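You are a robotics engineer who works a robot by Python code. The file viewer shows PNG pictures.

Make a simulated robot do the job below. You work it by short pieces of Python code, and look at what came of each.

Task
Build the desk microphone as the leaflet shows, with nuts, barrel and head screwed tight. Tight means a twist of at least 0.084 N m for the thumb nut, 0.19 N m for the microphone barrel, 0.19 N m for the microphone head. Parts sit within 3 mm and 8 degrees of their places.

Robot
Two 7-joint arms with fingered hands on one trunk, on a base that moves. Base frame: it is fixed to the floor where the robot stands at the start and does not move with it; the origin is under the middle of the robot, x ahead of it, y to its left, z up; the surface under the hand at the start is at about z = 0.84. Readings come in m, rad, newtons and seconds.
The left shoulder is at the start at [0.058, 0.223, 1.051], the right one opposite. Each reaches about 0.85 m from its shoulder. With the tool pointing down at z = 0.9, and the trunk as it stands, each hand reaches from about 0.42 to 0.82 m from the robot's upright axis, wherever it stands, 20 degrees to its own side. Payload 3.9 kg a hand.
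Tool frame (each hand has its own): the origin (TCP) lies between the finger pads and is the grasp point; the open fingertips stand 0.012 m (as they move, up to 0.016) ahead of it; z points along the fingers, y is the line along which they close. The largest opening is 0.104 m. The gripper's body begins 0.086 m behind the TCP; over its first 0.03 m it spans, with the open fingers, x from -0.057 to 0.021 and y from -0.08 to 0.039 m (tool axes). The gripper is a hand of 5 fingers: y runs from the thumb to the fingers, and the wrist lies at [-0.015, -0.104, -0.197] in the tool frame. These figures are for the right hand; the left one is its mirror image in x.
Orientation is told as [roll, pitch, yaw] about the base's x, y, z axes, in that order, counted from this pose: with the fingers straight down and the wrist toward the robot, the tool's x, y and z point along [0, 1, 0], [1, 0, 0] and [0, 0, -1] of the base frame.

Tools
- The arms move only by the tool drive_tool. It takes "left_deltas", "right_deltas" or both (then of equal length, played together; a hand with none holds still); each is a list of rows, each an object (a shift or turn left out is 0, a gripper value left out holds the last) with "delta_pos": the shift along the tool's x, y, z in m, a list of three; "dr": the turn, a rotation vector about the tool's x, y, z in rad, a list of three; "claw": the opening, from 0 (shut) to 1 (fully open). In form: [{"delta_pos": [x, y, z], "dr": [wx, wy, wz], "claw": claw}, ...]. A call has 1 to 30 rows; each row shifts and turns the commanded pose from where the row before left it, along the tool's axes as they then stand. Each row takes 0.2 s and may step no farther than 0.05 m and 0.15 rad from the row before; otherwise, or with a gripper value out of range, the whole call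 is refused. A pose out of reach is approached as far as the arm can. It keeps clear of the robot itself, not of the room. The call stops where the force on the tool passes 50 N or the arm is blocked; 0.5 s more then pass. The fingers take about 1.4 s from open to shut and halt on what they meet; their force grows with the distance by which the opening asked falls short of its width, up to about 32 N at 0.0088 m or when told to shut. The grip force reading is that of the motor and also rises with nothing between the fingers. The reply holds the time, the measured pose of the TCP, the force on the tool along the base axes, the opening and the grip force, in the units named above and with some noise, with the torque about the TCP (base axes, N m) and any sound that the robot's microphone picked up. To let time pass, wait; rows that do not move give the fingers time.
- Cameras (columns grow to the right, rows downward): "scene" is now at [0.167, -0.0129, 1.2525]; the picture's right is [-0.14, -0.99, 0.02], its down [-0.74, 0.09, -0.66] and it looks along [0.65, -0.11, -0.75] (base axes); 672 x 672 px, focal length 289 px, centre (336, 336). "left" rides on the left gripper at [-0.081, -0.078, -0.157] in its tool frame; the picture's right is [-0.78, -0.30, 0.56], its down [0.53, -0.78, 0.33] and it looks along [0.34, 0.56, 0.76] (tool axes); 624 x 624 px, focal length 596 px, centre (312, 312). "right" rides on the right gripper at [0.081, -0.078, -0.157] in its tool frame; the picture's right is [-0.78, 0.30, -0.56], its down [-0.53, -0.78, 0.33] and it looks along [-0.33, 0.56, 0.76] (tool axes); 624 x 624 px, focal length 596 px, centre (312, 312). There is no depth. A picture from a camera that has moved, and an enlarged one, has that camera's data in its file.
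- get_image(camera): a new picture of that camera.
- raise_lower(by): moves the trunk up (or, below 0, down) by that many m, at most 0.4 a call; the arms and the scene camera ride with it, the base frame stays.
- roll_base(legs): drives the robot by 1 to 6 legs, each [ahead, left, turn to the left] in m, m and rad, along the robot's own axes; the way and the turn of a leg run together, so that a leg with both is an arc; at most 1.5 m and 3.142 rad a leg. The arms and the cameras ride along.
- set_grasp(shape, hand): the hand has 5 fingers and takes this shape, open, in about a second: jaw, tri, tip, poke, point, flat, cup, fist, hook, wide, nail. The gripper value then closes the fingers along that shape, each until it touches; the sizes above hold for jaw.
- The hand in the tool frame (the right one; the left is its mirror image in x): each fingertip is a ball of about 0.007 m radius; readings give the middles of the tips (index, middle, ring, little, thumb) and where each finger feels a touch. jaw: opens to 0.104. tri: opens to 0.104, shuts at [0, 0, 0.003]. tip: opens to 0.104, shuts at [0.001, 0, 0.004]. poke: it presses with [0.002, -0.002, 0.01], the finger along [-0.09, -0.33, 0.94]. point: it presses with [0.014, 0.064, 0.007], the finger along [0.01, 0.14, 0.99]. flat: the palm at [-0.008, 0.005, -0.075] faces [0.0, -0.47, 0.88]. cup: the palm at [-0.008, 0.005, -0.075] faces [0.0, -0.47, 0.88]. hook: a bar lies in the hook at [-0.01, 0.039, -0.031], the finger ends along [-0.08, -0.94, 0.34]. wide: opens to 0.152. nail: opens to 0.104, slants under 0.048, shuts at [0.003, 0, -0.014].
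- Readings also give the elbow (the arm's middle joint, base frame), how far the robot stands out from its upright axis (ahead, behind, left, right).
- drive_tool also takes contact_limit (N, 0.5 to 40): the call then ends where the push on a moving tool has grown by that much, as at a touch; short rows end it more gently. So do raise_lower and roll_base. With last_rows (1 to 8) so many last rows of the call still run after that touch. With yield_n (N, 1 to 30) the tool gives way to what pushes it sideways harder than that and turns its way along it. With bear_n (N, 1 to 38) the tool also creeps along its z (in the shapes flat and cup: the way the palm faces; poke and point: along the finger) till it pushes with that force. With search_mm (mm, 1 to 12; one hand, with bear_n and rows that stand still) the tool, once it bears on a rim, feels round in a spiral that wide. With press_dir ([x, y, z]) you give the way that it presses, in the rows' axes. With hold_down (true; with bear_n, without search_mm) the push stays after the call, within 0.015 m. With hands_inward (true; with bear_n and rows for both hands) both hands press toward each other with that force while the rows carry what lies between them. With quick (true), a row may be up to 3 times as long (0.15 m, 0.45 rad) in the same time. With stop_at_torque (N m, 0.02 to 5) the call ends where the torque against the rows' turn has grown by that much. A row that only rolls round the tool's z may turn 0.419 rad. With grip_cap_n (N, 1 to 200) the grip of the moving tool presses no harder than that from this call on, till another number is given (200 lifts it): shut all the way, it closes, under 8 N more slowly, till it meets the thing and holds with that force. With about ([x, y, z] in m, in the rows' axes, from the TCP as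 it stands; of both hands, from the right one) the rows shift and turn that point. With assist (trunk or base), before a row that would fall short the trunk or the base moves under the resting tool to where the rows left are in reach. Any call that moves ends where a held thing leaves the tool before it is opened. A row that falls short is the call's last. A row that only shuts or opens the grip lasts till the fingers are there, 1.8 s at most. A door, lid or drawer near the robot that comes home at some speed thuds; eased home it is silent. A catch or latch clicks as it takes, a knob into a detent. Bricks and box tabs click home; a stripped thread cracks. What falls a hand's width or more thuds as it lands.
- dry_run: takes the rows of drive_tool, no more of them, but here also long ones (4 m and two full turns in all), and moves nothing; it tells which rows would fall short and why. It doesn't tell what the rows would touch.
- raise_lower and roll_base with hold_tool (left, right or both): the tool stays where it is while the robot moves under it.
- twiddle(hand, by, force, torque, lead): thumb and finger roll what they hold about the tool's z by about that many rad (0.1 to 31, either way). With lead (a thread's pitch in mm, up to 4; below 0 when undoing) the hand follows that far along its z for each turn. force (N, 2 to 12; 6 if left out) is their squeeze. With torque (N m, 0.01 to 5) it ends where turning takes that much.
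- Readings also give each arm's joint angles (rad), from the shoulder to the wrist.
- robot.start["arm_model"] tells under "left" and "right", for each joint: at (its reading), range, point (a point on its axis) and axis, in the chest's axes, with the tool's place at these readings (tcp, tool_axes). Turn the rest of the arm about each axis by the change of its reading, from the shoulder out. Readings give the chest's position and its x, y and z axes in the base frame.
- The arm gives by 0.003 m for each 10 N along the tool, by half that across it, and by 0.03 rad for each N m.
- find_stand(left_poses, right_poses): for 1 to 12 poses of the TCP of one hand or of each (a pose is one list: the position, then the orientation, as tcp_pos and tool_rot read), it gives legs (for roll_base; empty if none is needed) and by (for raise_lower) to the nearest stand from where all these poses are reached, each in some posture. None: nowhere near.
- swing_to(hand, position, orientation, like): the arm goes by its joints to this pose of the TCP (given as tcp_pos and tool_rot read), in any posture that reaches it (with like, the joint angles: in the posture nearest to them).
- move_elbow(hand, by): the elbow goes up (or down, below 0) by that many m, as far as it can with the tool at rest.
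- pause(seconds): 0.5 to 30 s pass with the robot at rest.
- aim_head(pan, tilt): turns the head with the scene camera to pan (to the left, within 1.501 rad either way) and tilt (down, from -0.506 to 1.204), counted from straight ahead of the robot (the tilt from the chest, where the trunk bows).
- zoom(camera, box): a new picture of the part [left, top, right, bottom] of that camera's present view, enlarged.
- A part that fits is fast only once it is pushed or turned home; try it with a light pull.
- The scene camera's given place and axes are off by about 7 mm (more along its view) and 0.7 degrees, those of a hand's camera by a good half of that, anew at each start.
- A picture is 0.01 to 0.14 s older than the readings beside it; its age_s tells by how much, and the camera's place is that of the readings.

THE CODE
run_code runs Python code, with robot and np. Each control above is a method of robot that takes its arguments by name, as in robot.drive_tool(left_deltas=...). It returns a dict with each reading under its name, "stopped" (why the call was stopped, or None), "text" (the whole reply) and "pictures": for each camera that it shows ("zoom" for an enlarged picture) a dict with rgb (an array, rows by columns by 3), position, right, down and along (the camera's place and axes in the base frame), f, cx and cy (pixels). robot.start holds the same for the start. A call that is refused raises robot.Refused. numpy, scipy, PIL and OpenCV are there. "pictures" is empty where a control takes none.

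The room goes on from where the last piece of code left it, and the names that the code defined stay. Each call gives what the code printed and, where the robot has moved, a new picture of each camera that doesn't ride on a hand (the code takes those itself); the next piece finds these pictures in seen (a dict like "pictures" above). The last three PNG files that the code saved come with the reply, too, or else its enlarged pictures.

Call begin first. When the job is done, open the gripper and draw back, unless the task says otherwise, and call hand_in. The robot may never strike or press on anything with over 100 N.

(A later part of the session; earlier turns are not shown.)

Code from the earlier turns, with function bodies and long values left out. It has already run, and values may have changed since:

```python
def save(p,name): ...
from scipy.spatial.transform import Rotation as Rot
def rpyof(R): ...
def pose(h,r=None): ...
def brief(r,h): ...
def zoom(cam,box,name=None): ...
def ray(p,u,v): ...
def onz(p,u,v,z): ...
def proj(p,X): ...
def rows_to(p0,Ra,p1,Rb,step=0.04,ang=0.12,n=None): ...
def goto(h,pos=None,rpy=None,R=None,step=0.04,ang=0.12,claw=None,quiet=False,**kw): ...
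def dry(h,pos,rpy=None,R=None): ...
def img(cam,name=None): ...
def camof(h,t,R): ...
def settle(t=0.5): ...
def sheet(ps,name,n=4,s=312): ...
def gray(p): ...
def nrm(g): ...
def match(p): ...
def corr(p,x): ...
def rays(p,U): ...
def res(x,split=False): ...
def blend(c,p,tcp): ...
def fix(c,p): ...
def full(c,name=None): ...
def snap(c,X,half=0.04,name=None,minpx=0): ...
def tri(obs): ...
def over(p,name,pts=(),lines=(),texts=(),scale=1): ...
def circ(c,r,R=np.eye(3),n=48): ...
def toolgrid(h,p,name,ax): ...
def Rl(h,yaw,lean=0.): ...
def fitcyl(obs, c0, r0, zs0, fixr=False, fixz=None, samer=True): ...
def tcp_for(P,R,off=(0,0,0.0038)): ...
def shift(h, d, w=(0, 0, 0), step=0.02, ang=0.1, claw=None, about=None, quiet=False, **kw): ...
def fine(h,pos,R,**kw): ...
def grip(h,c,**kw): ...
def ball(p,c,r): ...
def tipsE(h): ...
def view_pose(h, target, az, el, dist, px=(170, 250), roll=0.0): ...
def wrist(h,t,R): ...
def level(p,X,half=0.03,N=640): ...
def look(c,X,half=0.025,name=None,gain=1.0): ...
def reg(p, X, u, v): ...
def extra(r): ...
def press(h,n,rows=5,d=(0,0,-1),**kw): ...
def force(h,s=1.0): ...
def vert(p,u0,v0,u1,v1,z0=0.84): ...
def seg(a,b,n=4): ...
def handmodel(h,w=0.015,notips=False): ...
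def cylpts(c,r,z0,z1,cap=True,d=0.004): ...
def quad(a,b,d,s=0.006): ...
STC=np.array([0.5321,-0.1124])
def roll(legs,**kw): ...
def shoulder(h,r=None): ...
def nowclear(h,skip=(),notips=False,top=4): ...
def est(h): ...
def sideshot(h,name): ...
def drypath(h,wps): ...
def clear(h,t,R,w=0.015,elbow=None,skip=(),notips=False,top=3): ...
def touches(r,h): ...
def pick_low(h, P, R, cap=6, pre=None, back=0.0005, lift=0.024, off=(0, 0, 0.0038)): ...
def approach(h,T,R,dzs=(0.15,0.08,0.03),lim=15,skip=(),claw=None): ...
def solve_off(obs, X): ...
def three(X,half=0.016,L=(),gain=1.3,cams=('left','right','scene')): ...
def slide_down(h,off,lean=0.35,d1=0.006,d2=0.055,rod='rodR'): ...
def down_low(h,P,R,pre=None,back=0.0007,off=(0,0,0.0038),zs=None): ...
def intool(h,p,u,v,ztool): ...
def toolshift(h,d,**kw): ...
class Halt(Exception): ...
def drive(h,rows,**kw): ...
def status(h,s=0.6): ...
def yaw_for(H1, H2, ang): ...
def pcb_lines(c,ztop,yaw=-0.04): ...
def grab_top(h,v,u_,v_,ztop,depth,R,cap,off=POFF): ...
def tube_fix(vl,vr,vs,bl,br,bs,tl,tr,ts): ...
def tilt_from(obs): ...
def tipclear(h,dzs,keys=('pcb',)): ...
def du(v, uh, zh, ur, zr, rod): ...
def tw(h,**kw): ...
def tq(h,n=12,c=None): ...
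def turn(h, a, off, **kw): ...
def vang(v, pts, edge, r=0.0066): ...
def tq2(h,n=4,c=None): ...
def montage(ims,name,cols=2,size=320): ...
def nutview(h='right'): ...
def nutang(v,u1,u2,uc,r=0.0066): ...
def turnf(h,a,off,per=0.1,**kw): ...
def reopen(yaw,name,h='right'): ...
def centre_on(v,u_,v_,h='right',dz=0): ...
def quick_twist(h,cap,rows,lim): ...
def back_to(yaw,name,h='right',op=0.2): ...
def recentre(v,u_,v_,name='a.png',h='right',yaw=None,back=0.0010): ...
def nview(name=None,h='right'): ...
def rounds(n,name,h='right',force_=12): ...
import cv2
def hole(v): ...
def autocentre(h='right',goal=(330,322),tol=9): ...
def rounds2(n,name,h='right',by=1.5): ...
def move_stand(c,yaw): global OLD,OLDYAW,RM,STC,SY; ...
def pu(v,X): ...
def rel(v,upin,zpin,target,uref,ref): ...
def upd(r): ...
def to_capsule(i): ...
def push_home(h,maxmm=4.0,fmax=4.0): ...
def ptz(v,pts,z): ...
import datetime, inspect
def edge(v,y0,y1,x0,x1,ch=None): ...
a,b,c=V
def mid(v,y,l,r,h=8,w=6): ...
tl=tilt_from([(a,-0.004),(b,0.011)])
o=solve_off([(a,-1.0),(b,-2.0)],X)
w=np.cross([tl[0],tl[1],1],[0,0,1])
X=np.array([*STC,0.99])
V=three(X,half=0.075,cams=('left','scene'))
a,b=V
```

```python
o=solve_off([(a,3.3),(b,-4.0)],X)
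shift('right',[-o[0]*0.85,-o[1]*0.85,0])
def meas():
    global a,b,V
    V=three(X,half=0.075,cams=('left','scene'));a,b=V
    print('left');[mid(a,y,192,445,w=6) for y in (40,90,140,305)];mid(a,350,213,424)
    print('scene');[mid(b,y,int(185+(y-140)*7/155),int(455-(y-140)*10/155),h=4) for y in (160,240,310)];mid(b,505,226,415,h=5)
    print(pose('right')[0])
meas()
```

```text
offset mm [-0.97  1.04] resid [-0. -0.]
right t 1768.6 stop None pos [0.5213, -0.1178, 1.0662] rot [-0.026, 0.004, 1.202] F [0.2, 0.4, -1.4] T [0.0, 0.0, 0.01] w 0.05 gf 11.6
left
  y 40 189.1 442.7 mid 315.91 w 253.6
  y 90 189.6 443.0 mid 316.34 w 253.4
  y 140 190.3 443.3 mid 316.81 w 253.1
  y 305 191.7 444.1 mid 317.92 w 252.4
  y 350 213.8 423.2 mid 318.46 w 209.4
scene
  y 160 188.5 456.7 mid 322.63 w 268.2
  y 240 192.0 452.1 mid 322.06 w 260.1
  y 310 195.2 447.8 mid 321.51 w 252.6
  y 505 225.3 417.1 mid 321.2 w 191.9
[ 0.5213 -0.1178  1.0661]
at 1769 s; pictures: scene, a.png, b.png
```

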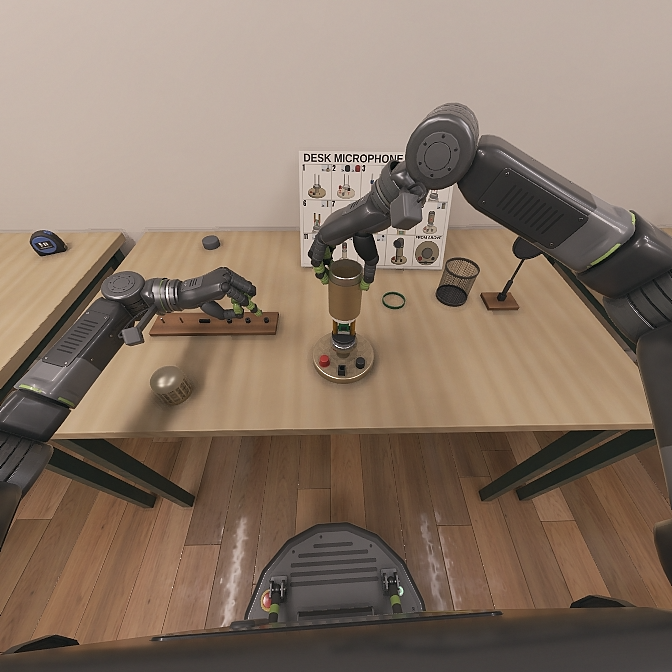

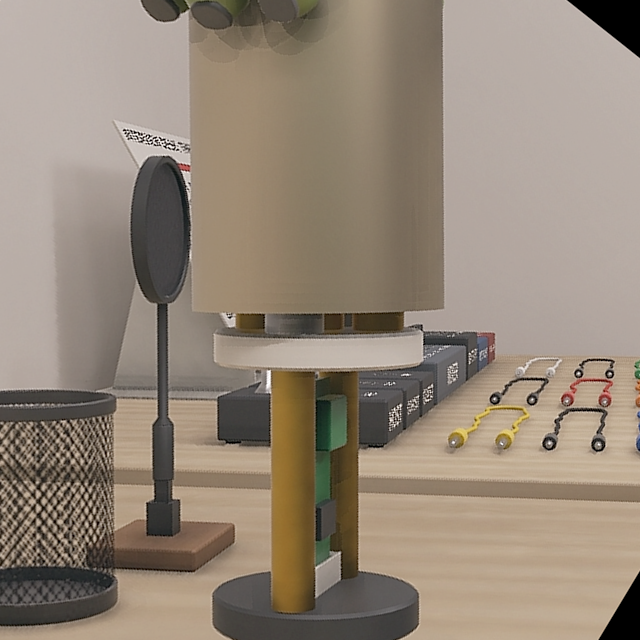

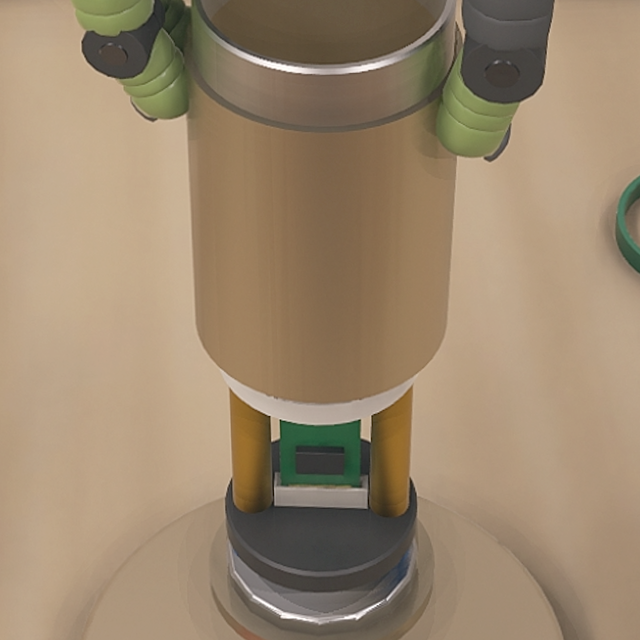

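```python
r=shift('right',[0,0,-0.014],step=0.002,contact_limit=2.0)
status('right')
X=np.array([*STC,0.97])
V=three(X,half=0.08,cams=('left','scene'));a,b=V
print(pose('right')[0])
```

```text
right t 1770.8 stop None pos [0.5217, -0.1174, 1.052] rot [-0.024, 0.004, 1.203] F [-0.5, 0.5, -1.8] T [0.01, 0.02, -0.04] w 0.05 gf 11.7
['right_touch: [[0.0048, 0.0258, 0.0036], [-0.0101, 0.028, 0.004], [-0.0254, 0.022, 0.0014], -, [-0.0003, -0.0302, 0.0028]]']
  tips [0.0058, 0.0301, 0.0046] [-0.0098, 0.032, 0.0037] [0.0006, -0.0353, 0.0028] w 0.05 gf 12.3 F [-0.38, -0.2, -1.45] z 1.0523
[ 0.5218 -0.1174  1.0524]
at 1772 s; pictures: scene, a.png, b.png
```

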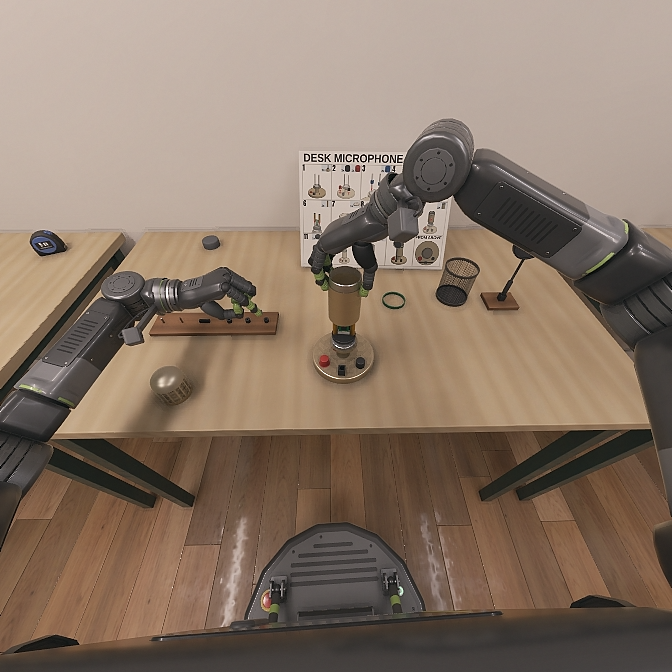

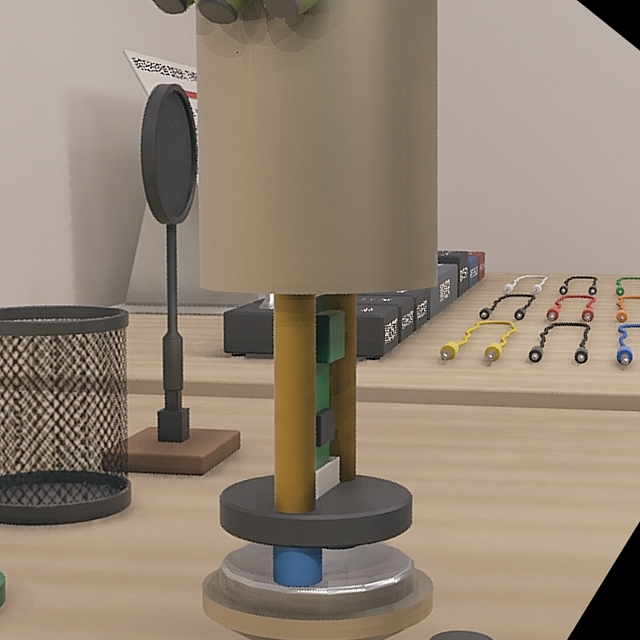

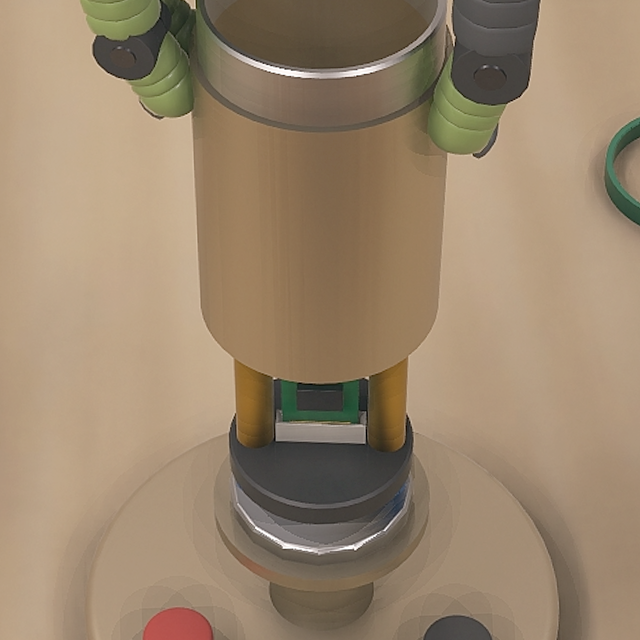

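```python
r=shift('right',[0,0,-0.023],step=0.003,contact_limit=2.0)
status('right')
if not r['stopped']:
    r=shift('right',[0,0,-0.022],step=0.003,contact_limit=2.0)
    status('right')
X=np.array([*STC,0.945])
V=three(X,half=0.08,cams=('left','scene'));a,b=V
print(pose('right')[0])
```

```text
right t 1774.1 stop None pos [0.5199, -0.1178, 1.027] rot [-0.024, 0.004, 1.203] F [0.5, 0.1, -1.6] T [0.0, -0.01, 0.01] w 0.05 gf 11.7
['right_touch: [[0.0042, 0.0253, 0.0045], [-0.01, 0.0269, 0.0045], [-0.0254, 0.0219, 0.0004], -, [-0.0013, -0.0303, 0.0024]]']
  tips [0.0058, 0.0301, 0.0046] [-0.0105, 0.0318, 0.0043] [0.0006, -0.0353, 0.0028] w 0.0501 gf 11.8 F [-0.18, 0.4, -1.62] z 1.027
right t 1776.8 stop None pos [0.5207, -0.1175, 1.0059] rot [-0.024, 0.004, 1.203] F [0.4, -0.7, -2.5] T [-0.03, 0.02, 0.01] w 0.0494 gf 12.7
['right_touch: [[0.0049, 0.0258, 0.0041], [-0.0103, 0.0285, 0.0042], [-0.0243, 0.0219, 0.0], -, [0.0005, -0.0303, 0.0031]]']
  tips [0.0058, 0.0301, 0.0046] [-0.0104, 0.0328, 0.0039] [0.0013, -0.0352, 0.0027] w 0.0494 gf 11.9 F [0.33, 0.04, -1.64] z 1.0058
[ 0.5208 -0.1177  1.0059]
at 1778 s; pictures: scene, a.png, b.png
```

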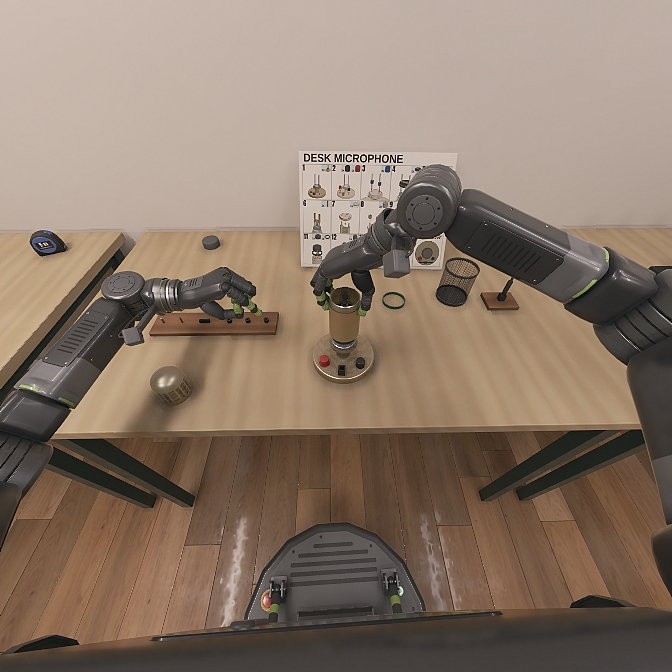

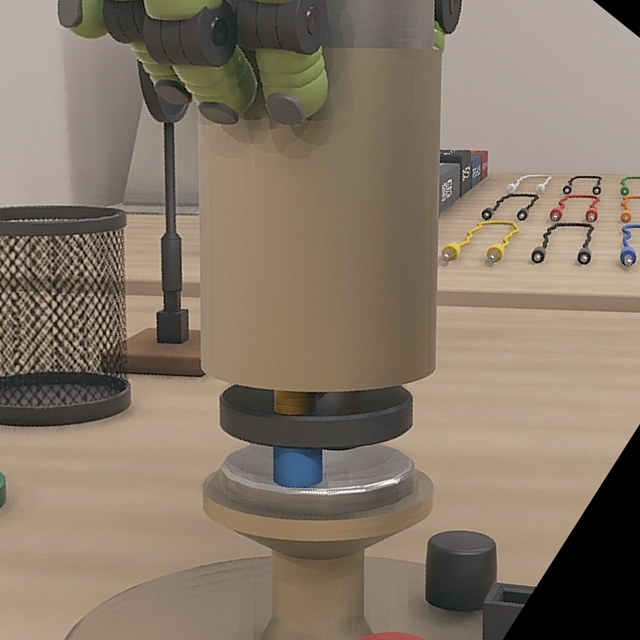

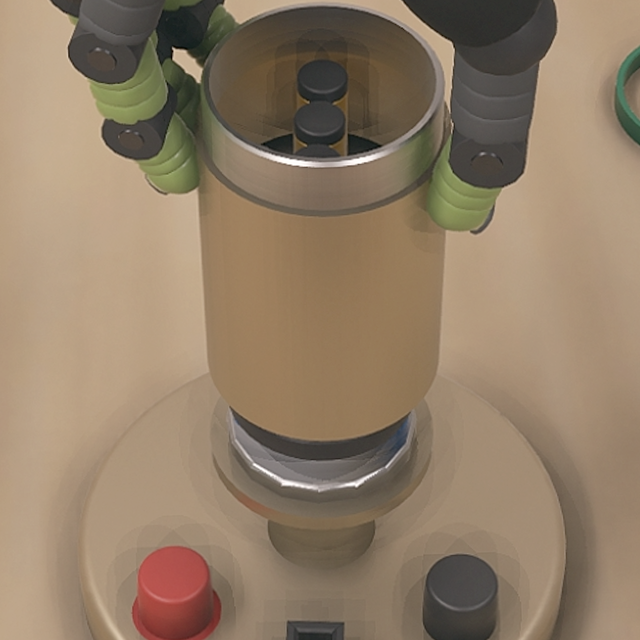

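```python
o=solve_off([(a,2.3),(b,0)],X)
r=shift('right',[-o[0],-o[1],-0.003],step=0.002,contact_limit=2.0)
r=shift('right',[0,0,-0.016],step=0.002,contact_limit=2.0)
status('right')
X=np.array([*STC,0.93])
V=three(X,half=0.06,cams=('left','scene'));a,b=V
print(pose('right')[0])
```

```text
offset mm [-0.59  0.06] resid [0. 0.]
right t 1778.7 stop None pos [0.5212, -0.1168, 1.0044] rot [-0.024, 0.004, 1.203] F [-1.2, 0.0, -2.0] T [0.01, 0.03, 0.0] w 0.0495 gf 12.2
right t 1780.7 stop None pos [0.5213, -0.1178, 0.9868] rot [-0.024, 0.004, 1.203] F [-0.2, -0.1, -0.7] T [0.01, 0.02, 0.0] w 0.0494 gf 12.0
['right_touch: [[0.0054, 0.0246, 0.0036], [-0.0097, 0.0277, 0.0037], [-0.0241, 0.0212, -0.0002], -, [-0.0001, -0.03, 0.0038]]']
  tips [0.0058, 0.0301, 0.0046] [-0.0104, 0.0328, 0.0039] [0.0001, -0.0346, 0.0027] w 0.0494 gf 12.0 F [-0.29, 0.28, -1.7] z 0.9869
[ 0.5213 -0.1179  0.987 ]
at 1782 s; pictures: scene, a.png, b.png
```

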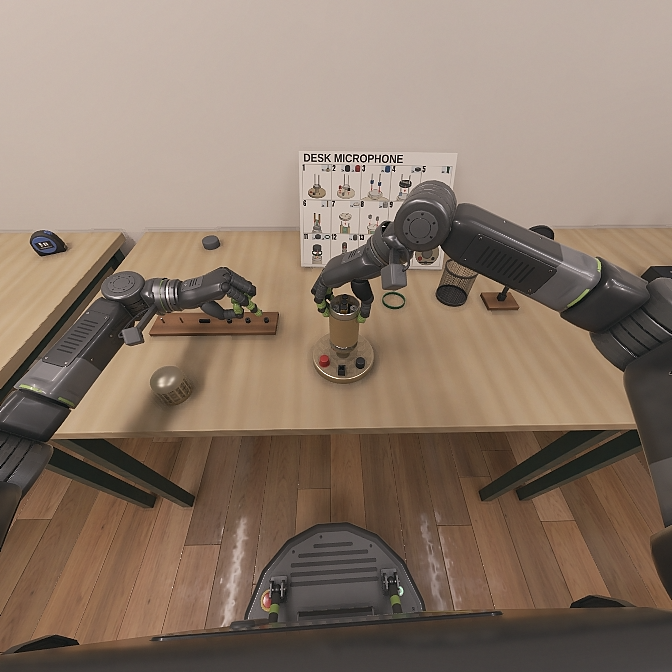

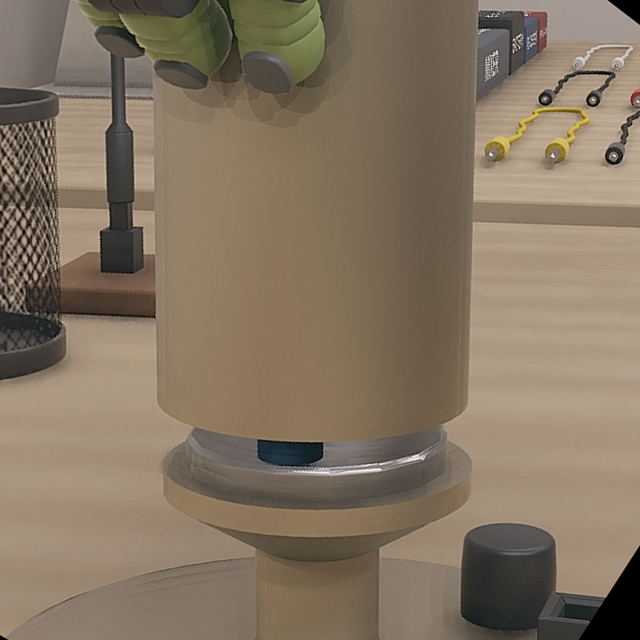

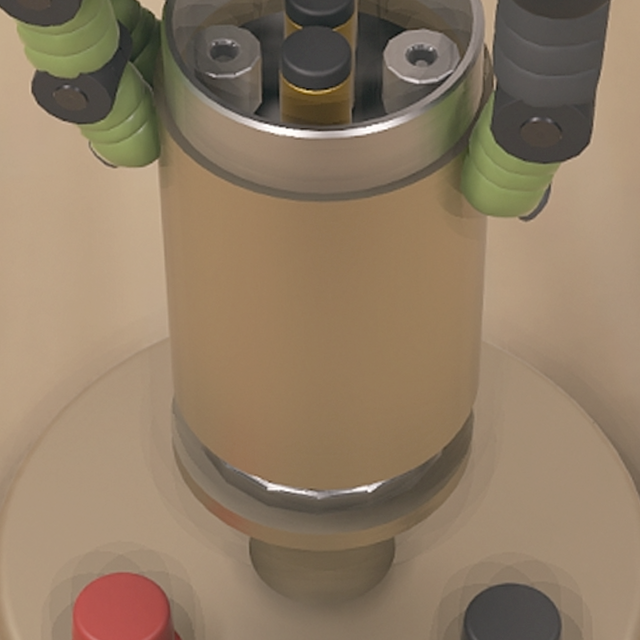

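```python
o=solve_off([(a,-3.5),(b,2.0)],X)
r=shift('right',[-o[0]*0.8,-o[1]*0.8,-0.002],step=0.001,contact_limit=2.0)
r=shift('right',[0,0,-0.014],step=0.001,contact_limit=2.0)
status('right')
X=np.array([*STC,0.92])
V=three(X,half=0.05,cams=('left','scene'));a,b=V
print(pose('right')[0])
```

```text
offset mm [ 0.74 -0.45] resid [0. 0.]
right t 1782.8 stop None pos [0.5206, -0.1171, 0.9856] rot [-0.024, 0.002, 1.203] F [-0.1, 0.0, -1.5] T [0.02, 0.03, 0.0] w 0.0495 gf 12.0
right t 1785.0 stop stopped in row 8 (right hand): the force on the tool changed by as much as was asked; the commanded pose now lies on the row's line, as far along as the tool got pos [0.5211, -0.1174, 0.9791] rot [-0.024, 0.002, 1.205] F [-0.4, -0.6, -2.5] T [0.04, 0.07, -0.01] w 0.0495 gf 12.4
['right_touch: [[0.0048, 0.0259, 0.0042], [-0.0094, 0.0283, 0.0035], [-0.0239, 0.0218, -0.0001], -, [-0.0003, -0.0299, 0.0037]]']
  tips [0.0058, 0.0301, 0.0046] [-0.0104, 0.0328, 0.0039] [0.0001, -0.0346, 0.0027] w 0.0495 gf 12.0 F [-0.73, 0.9, -2.19] z 0.9791
[ 0.5211 -0.1174  0.9791]
at 1786 s; pictures: scene, a.png, b.png
```

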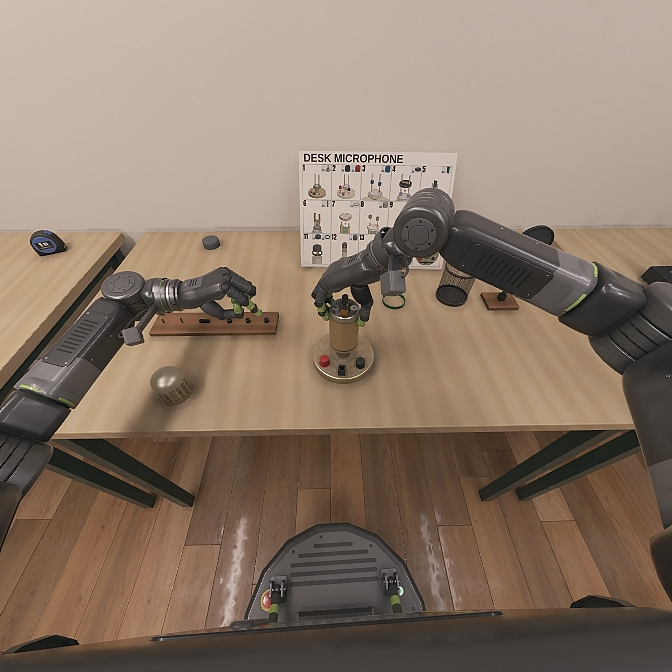

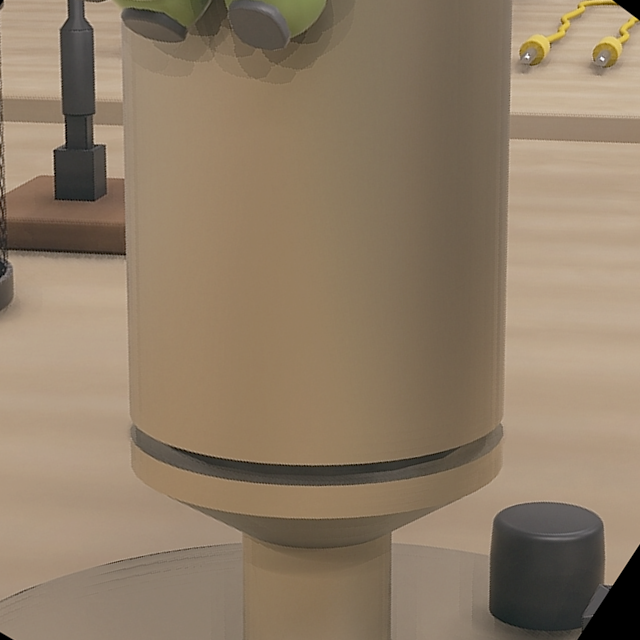

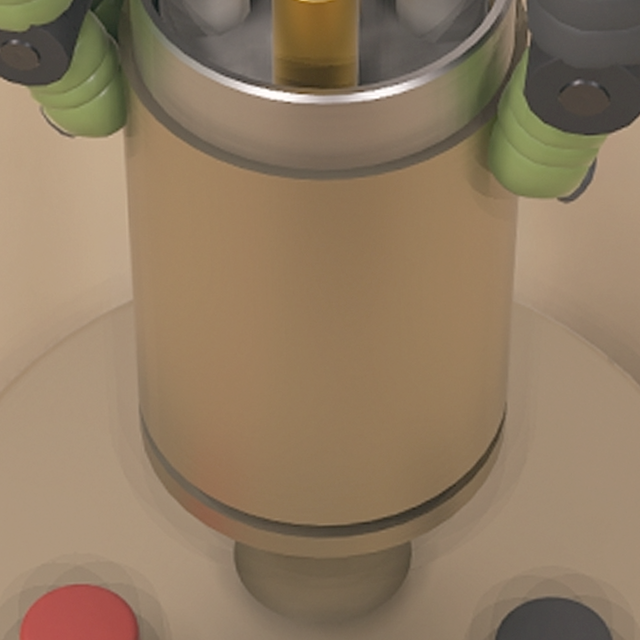

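```python
t,R=pose('right')
BO=R.T@(np.array([*STC,t[2]])-t);print(BO)
for i in range(3):
    r=turnf('right',0.25,BO,per=0.05,stop_at_torque=0.15)
    tq('right',2,BO)
    t,R=pose('right');print('   axis',(t+R@BO).round(4))
    if r['stopped']: break
V=three(X,half=0.05,cams=('left','scene'))
```

```text
[-0.0052 -0.0015  0.0001]
right t 1787.4 stop None pos [0.5227, -0.1163, 0.9789] rot [-0.023, 0.002, 0.956] F [0.3, 2.5, -3.0] T [0.04, 0.03, 0.06] w 0.0496 gf 12.0
  F [ 0.08  1.25 -3.05] T [0.03 0.   0.05] sd [0.01 0.01 0.01] about axis 0.045 yaw 0.958 gf 12.1 w 0.0496
   axis [ 0.526  -0.1205  0.9789]
right t 1789.7 stop None pos [0.5228, -0.1149, 0.9808] rot [-0.029, 0.005, 0.705] F [0.0, 1.0, -3.2] T [0.1, 0.02, 0.06] w 0.0494 gf 11.7
  F [ 0.45  2.08 -3.18] T [ 0.095 -0.05   0.05 ] sd [0.005 0.01  0.   ] about axis 0.043 yaw 0.705 gf 11.9 w 0.0494
   axis [ 0.5249 -0.1198  0.9807]
right t 1792.2 stop None pos [0.524, -0.1149, 0.9794] rot [-0.025, 0.002, 0.457] F [0.8, 0.9, -1.2] T [0.07, -0.02, 0.02] w 0.0494 gf 12.0
  F [ 0.73  0.88 -2.58] T [0.02 0.   0.01] sd [0.02 0.02 0.01] about axis 0.005 yaw 0.457 gf 12.5 w 0.0494
   axis [ 0.525  -0.1202  0.9794]
at 1794 s; pictures: scene, a.png, b.png
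```

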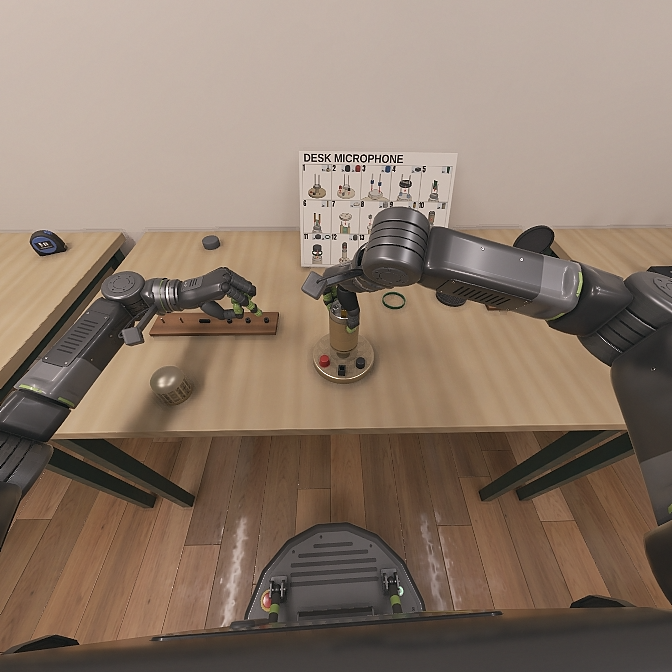

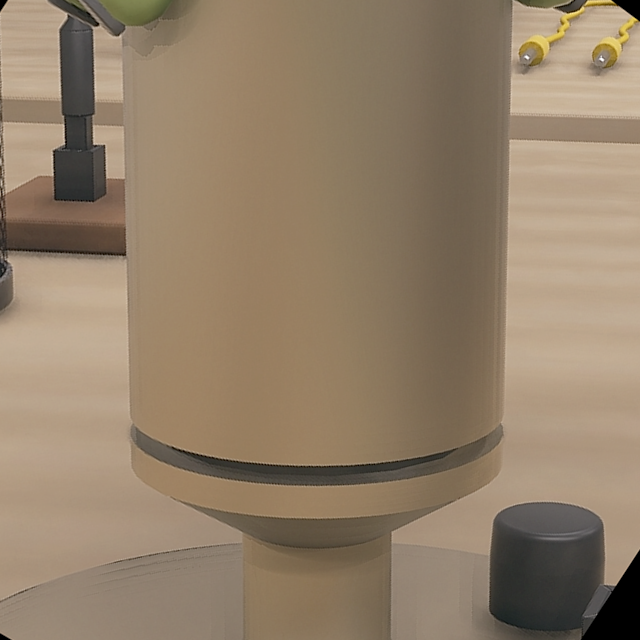

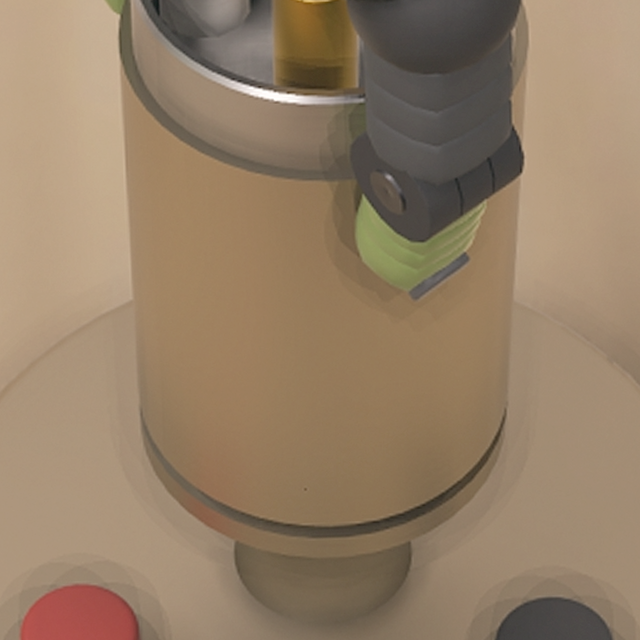

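```python
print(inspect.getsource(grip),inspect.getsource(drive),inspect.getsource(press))
ZB=0.9785
def regrip(y0,z,c,BO,op=0.72,cap=12):
    grip('right',op)
    t,R=pose('right');yw=rpyof(R)[2]
    turnf('right',yw-y0,BO,per=0.15)
    R1=Rl('right',y0)
    goto('right',np.array([c[0],c[1],z])-R1@BO,R=R1,quiet=True);settle()
    t,R=pose('right');print('   axis before grip',(t+R@BO).round(4))
    grip('right',0.0,grip_cap_n=cap);status('right')
BO=np.array([-0.0052,-0.0015,0])
regrip(1.5,ZB,STC,BO)
V=three(X,half=0.05,cams=('left','scene'))
```

```text
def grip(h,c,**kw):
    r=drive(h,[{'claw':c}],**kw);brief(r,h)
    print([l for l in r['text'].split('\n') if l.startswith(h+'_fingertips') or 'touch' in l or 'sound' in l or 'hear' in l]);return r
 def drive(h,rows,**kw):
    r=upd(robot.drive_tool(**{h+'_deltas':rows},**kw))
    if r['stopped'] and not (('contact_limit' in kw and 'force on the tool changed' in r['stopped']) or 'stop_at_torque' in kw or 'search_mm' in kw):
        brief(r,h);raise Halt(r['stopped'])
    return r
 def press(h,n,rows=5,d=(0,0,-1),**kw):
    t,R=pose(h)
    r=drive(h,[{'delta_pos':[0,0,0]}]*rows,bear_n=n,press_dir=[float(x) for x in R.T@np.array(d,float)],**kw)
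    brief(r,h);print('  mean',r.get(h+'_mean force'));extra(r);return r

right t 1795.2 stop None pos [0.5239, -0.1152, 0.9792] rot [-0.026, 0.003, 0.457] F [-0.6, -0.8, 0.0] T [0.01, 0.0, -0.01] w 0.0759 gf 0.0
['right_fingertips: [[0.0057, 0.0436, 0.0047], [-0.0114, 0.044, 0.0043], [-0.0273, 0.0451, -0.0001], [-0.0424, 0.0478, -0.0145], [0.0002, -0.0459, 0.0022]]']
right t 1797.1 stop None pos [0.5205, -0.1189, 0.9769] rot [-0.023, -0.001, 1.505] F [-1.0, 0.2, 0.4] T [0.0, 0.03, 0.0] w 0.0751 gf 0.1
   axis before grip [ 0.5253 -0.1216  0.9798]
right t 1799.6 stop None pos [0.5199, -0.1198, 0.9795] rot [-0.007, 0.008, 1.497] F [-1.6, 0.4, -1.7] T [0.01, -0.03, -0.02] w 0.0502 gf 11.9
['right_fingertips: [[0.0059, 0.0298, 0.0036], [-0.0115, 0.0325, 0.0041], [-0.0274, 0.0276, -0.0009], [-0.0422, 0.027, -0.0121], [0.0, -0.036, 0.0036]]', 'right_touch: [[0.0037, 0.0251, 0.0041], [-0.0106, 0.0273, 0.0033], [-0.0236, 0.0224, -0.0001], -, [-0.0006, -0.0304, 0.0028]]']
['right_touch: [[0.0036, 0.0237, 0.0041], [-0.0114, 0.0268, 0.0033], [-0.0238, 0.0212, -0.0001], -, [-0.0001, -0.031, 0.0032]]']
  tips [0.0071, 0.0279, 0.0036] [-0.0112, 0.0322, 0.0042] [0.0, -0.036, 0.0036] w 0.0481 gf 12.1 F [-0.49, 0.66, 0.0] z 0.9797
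at 1801 s; pictures: scene, a.png, b.png
```

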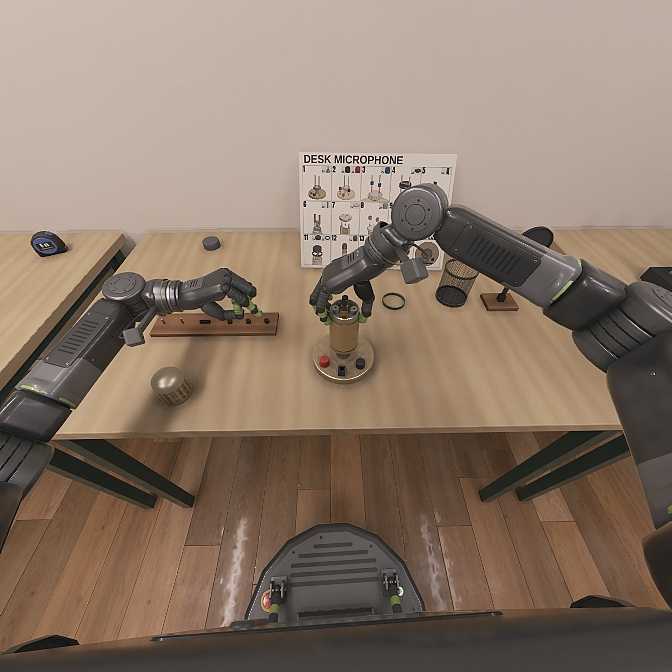

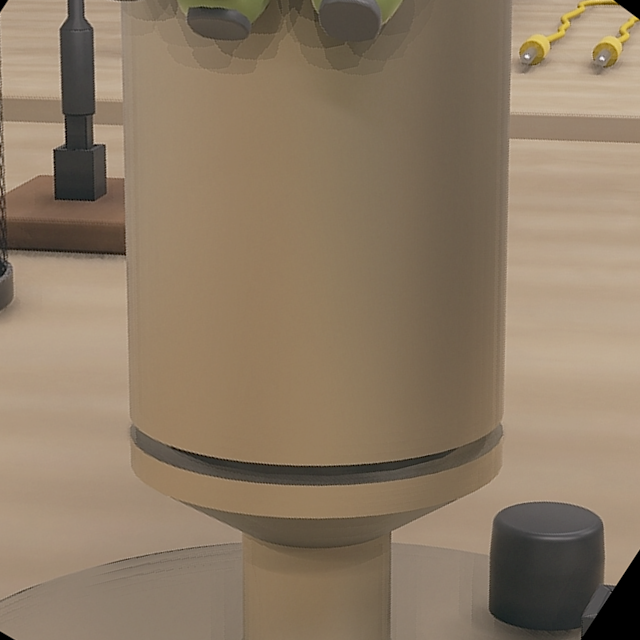

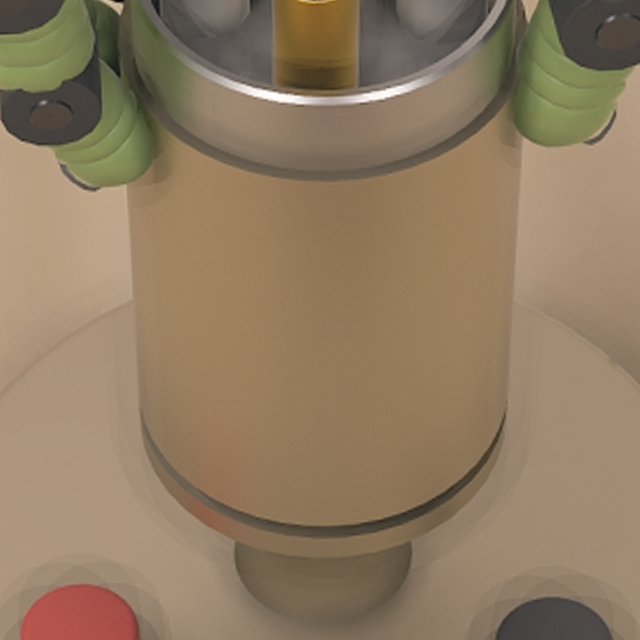

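```python
def vedge(v,x0,x1,y0,y1):
    im=v['rgb'][:,x0:x1].astype(float).mean(1)
    g=np.linalg.norm(np.gradient(cv2.GaussianBlur(im[None],(0,0),1.0)[0],axis=0),axis=1)
    i=y0+int(np.argmax(g[y0:y1]));a,b,c=g[i-1:i+2]
    return i+0.5*(a-c)/(a-2*b+c)+0.5
def gap(name='a.png'):
    v=look('left',np.array([*STC,0.905]),0.035,gain=1.3);save(v,name)
    im=v['rgb'][:,300:340].astype(float).mean(1);warm=im[:,0]-im[:,2]
    return v,warm
v,wm=gap('g0.png');print(np.round(wm[370:440:2]))
shift('right',[0,0,-0.0012],quiet=True)
r=turnf('right',1.2,BO,per=0.05,stop_at_torque=0.12);tq('right',2,BO)
t,R=pose('right');print('   axis',(t+R@BO).round(4))
v,wm=gap('g1.png');print(np.round(wm[370:440:2]))
```

```text
[57. 58. 58. 58. 58. 58. 58. 58. 58. 58. 58. 58. 58. 43. 26. 10.  9. 10. 10. 10. 10. 12. 14. 14. 14. 14. 15. 24. 43. 58. 59. 58. 59. 59. 59.]
right t 1806.2 stop None pos [0.5261, -0.1133, 0.9802] rot [-0.003, 0.002, 0.296] F [4.1, 3.1, 2.5] T [0.04, -0.02, 0.04] w 0.0473 gf 12.1
  F [2.82 3.66 0.78] T [ 0.005 -0.03   0.06 ] sd [0.015 0.01  0.   ] about axis 0.044 yaw 0.296 gf 11.8 w 0.0473
   axis [ 0.5262 -0.1187  0.9803]
[56. 56. 55. 55. 56. 56. 55. 55. 55. 55. 56. 55. 56. 56. 56. 43. 26.  7.  7.  8.  8.  8. 10. 12. 13. 13. 14. 14. 18. 37. 53. 56. 56. 56. 56.]
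at 1807 s; pictures: scene, g0.png, g1.png
```

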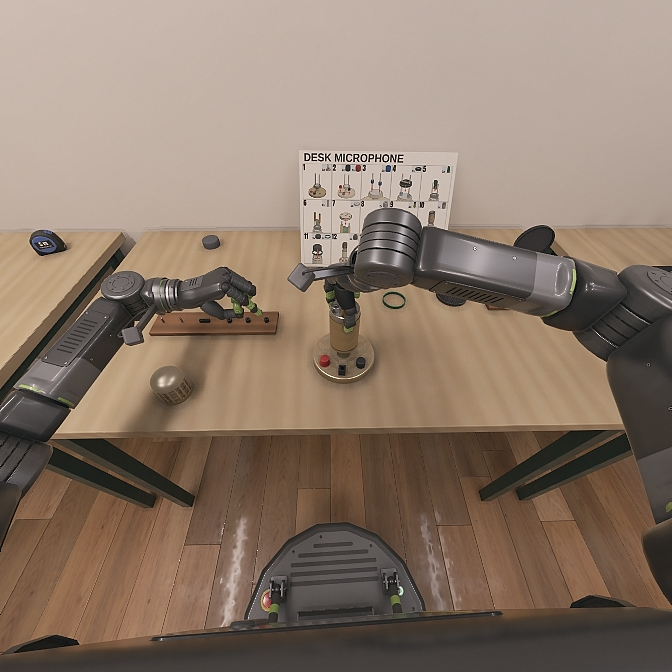

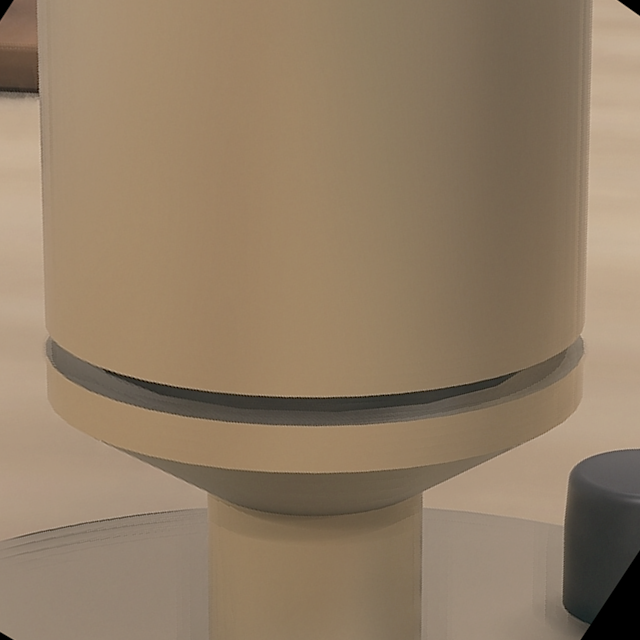

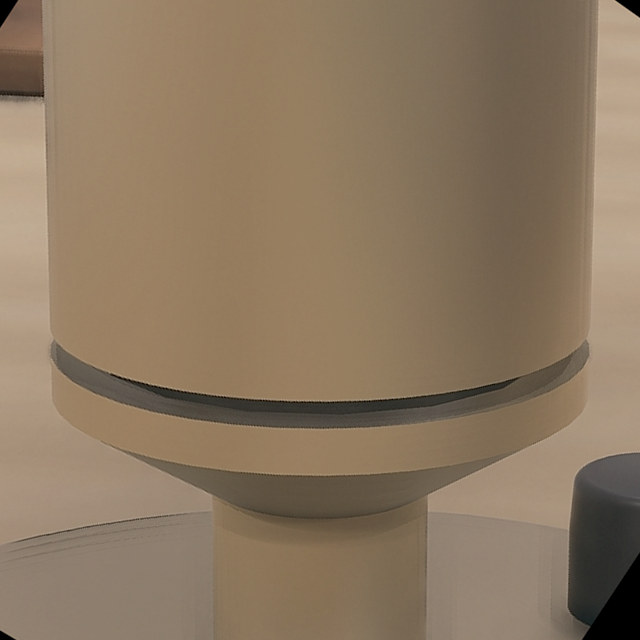

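```python
def gapmm(name=None):
    v=look('left',np.array([*STC,0.905]),0.035,gain=1.3)
    if name: save(v,name)
    im=v['rgb'][:,300:340].astype(float).mean(1);wm=(im[:,0]-im[:,2])[370:460]
    hi=np.median(wm);g=np.clip((hi-wm)/(hi-12),0,1);g[g<0.1]=0
    return round(float(g.sum()*0.1),2)
def quietly(f,*a,**k):
    import io,contextlib
    with contextlib.redirect_stdout(io.StringIO()): return f(*a,**k)
FF=np.array([[0,0,-0.0006],[0.0002,0.0004,-0.0002],[0.0005,0.0006,-0.0003]])
def seg_turn(a,d,BO,per=0.05,**kw):
    t,R=pose('right');n=int(np.ceil(abs(a)/per-1e-6));ax=R.T@np.array([0,0,-1.]);rows=[]
    Q=Rot.from_rotvec(ax*a/n).as_matrix();Rk=R.copy()
    for i in range(n):
        rows.append({'dr':[float(x) for x in ax*a/n],'delta_pos':[float(x) for x in Rk.T@(np.asarray(d)/n)]});Rk=Rk@Q
    return drive('right',rows,about=[float(x) for x in BO],**kw)
def stroke(z,c,BO,y0=1.5,lim=0.1,cap=12,op=0.72,nseg=3):
    global FF
    quietly(regrip,y0,z,c,BO,op,cap)
    out=[]
    for k in range(nseg):
        r=seg_turn(0.4,FF[k],BO,stop_at_torque=lim)
        T,F=quietly(tq,'right',1,BO)
        out.append((F.round(1).tolist(),round(float(T),3)))
        if r['stopped']: print(out,'STOP',r['stopped'],r['right_tool_rot']);return False
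        e=np.clip((F-[0,0,1.0])/6000,-0.0006,0.0006)
        FF[k]+=0.6*e
        if k+1<len(FF): FF[k+1]-=0.6*e
    print(out);return True
print(gapmm())
for i in range(3):
    ok=stroke(ZB,STC,BO);print('gap',gapmm(),'FF',(FF*1000).round(1).tolist())
    if not ok: break
gapmm('g1.png')
```

```text
2.62
[([-2.2, 1.5, 0.3], 0.062), ([-2.7, 1.6, 2.2], 0.01), ([-3.0, 1.2, 0.9], 0.056)]
gap 2.41 FF [[-0.2, 0.2, -0.7], [0.2, 0.4, -0.0], [0.5, 0.6, -0.4]]
[([0.4, 1.1, 0.2], 0.044), ([-0.0, 1.8, 0.1], 0.026), ([-2.2, 2.0, -0.1], 0.082)]
gap 2.29 FF [[-0.2, 0.3, -0.8], [0.1, 0.5, -0.0], [0.2, 0.6, -0.4]]
[([-0.6, 3.3, 2.3], 0.019), ([-0.1, 4.0, 1.3], 0.042), ([1.4, 3.6, 1.9], 0.022)]
gap 2.11 FF [[-0.2, 0.6, -0.6], [0.2, 0.5, -0.1], [0.4, 0.6, -0.4]]
at 1850 s; pictures: scene, g1.png
```

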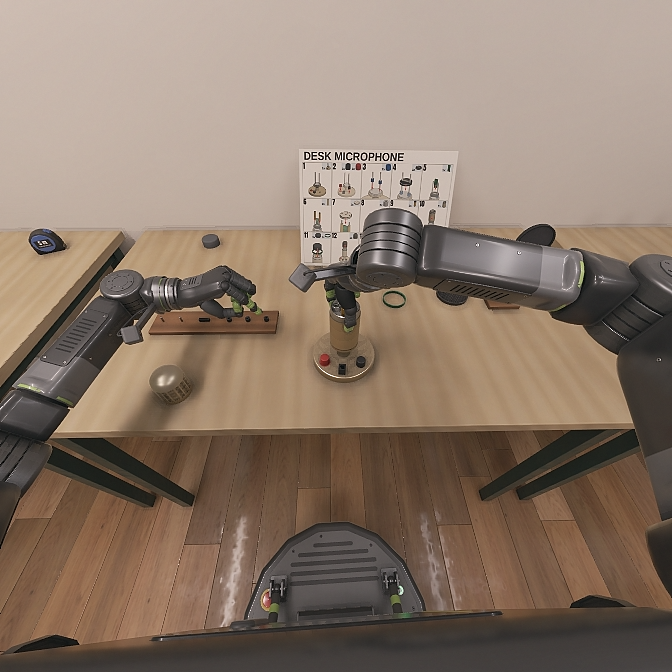

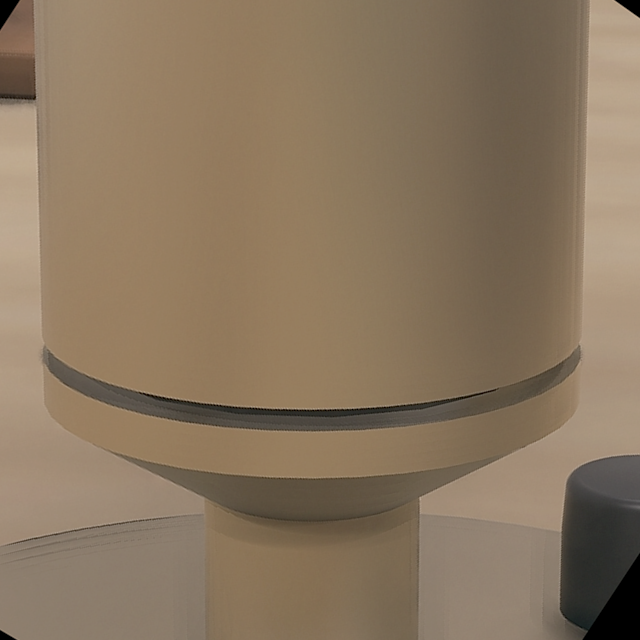

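```python
def stroke(z,c,BO,y0=1.5,lim=0.1,cap=12,op=0.72,nseg=3):
    global FF
    quietly(regrip,y0,z,c,BO,op,cap)
    out=[]
    T,F=quietly(tq,'right',1,BO);out.append(F.round(1).tolist())
    e=np.clip((F-[0,0,1.0])/7000,-0.0005,0.0005)
    for k in range(nseg):
        r=seg_turn(0.4,FF[k]+e,BO,stop_at_torque=lim)
        T,F=quietly(tq,'right',1,BO)
        out.append((F.round(1).tolist(),round(float(T),3)))
        if r['stopped']: print(out,'STOP',r['stopped'],r['right_tool_rot']);return False
        e=np.clip((F-[0,0,1.0])/7000,-0.0005,0.0005)
    print(out,'elbow',r['right_elbow']);return True
FF=np.array([[-0.0002,0.0006,-0.0006],[0.0002,0.0005,-0.0001],[0.0004,0.0006,-0.0004]])
for i in range(4):
    g=gapmm()
    ok=stroke(ZB-0.0028+g/1000,STC,BO);print('gap',gapmm())
    if not ok: break
gapmm('g1.png')
```

```text
[[-0.2, 0.8, 0.3], ([0.1, -1.4, 0.3], 0.045), ([1.4, -0.4, 0.6], 0.054), ([1.2, -1.9, 2.9], 0.064)] elbow [0.3542, -0.4511, 1.1414]
gap 1.92
[[-0.2, 0.4, -0.0], ([-2.1, -1.1, 1.0], 0.012), ([-0.8, 0.8, 0.9], 0.042), ([-1.5, -0.7, 2.2], 0.038)] elbow [0.3571, -0.4513, 1.1452]
gap 1.77
[[-1.0, -0.2, -0.2], ([-0.2, 0.5, -0.1], 0.069), ([0.1, 1.0, 1.0], 0.027), ([-1.6, -0.2, -0.2], 0.038)] elbow [0.354, -0.4522, 1.1521]
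gap 1.6
[[-0.6, 1.1, 0.3], ([0.8, 1.2, 2.1], 0.052), ([2.1, 0.8, 0.5], 0.058), ([2.8, -0.7, 1.7], 0.055)] elbow [0.3553, -0.4508, 1.1571]
gap 1.39
at 1909 s; pictures: scene, g1.png
```

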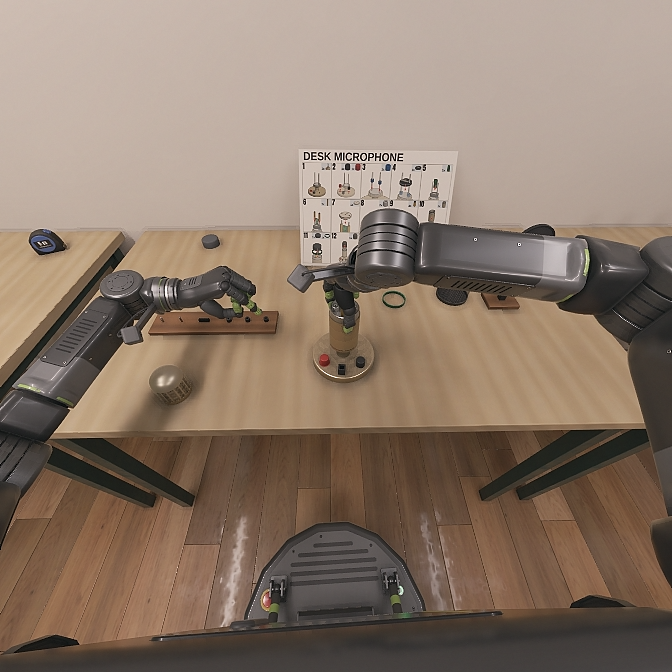

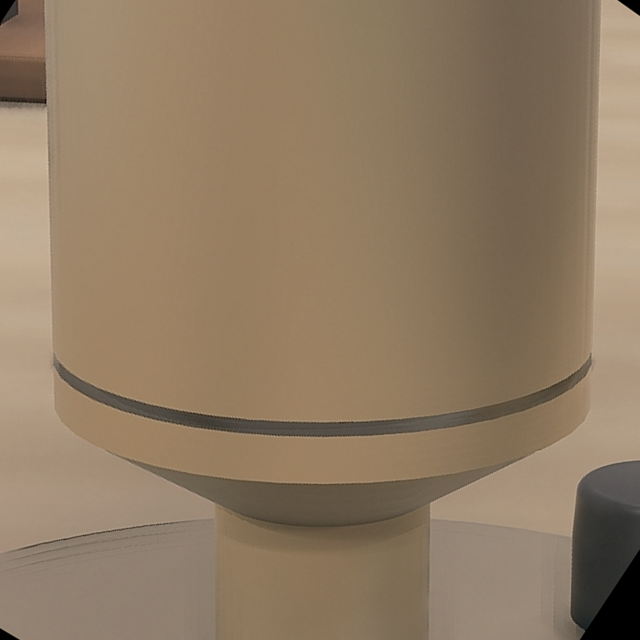

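```python
for i in range(5):
    g=gapmm()
    ok=stroke(ZB-0.0028+g/1000,STC,BO,lim=0.08);print('gap',gapmm())
    if not ok: break
gapmm('g1.png')
```

```text
[[-0.6, 1.3, 0.1], ([1.0, 2.1, 0.3], 0.058), ([1.5, 0.3, 0.4], 0.062), ([1.3, 0.2, 2.4], 0.043)] elbow [0.3553, -0.4544, 1.1576]
gap 1.22
[[-1.2, -0.4, -0.4], ([0.3, -0.6, 0.3], 0.062), ([-0.2, -1.4, -0.1], 0.014), ([0.0, 0.2, 2.8], 0.05)] elbow [0.3507, -0.4536, 1.1656]
gap 1.06
[[-1.4, 1.1, -0.3], ([0.3, 2.0, -0.2], 0.041), ([1.0, 1.2, 0.4], 0.022), ([1.2, -0.1, 3.3], 0.053)] elbow [0.3557, -0.4521, 1.1776]
gap 0.88
[[-1.4, -0.4, -0.1], ([0.1, 1.3, 0.8], 0.005), ([0.7, 0.2, 0.5], 0.026), ([1.0, -0.9, 2.8], 0.044)] elbow [0.3527, -0.4511, 1.1821]
gap 0.7
[[-0.8, 0.9, 0.4], ([-0.4, 1.5, 0.4], 0.016), ([-0.4, 0.4, 0.9], 0.051), ([-0.1, 1.4, 2.6], 0.04)] elbow [0.3534, -0.4517, 1.1861]
gap 0.52
at 1983 s; pictures: scene, g1.png
```

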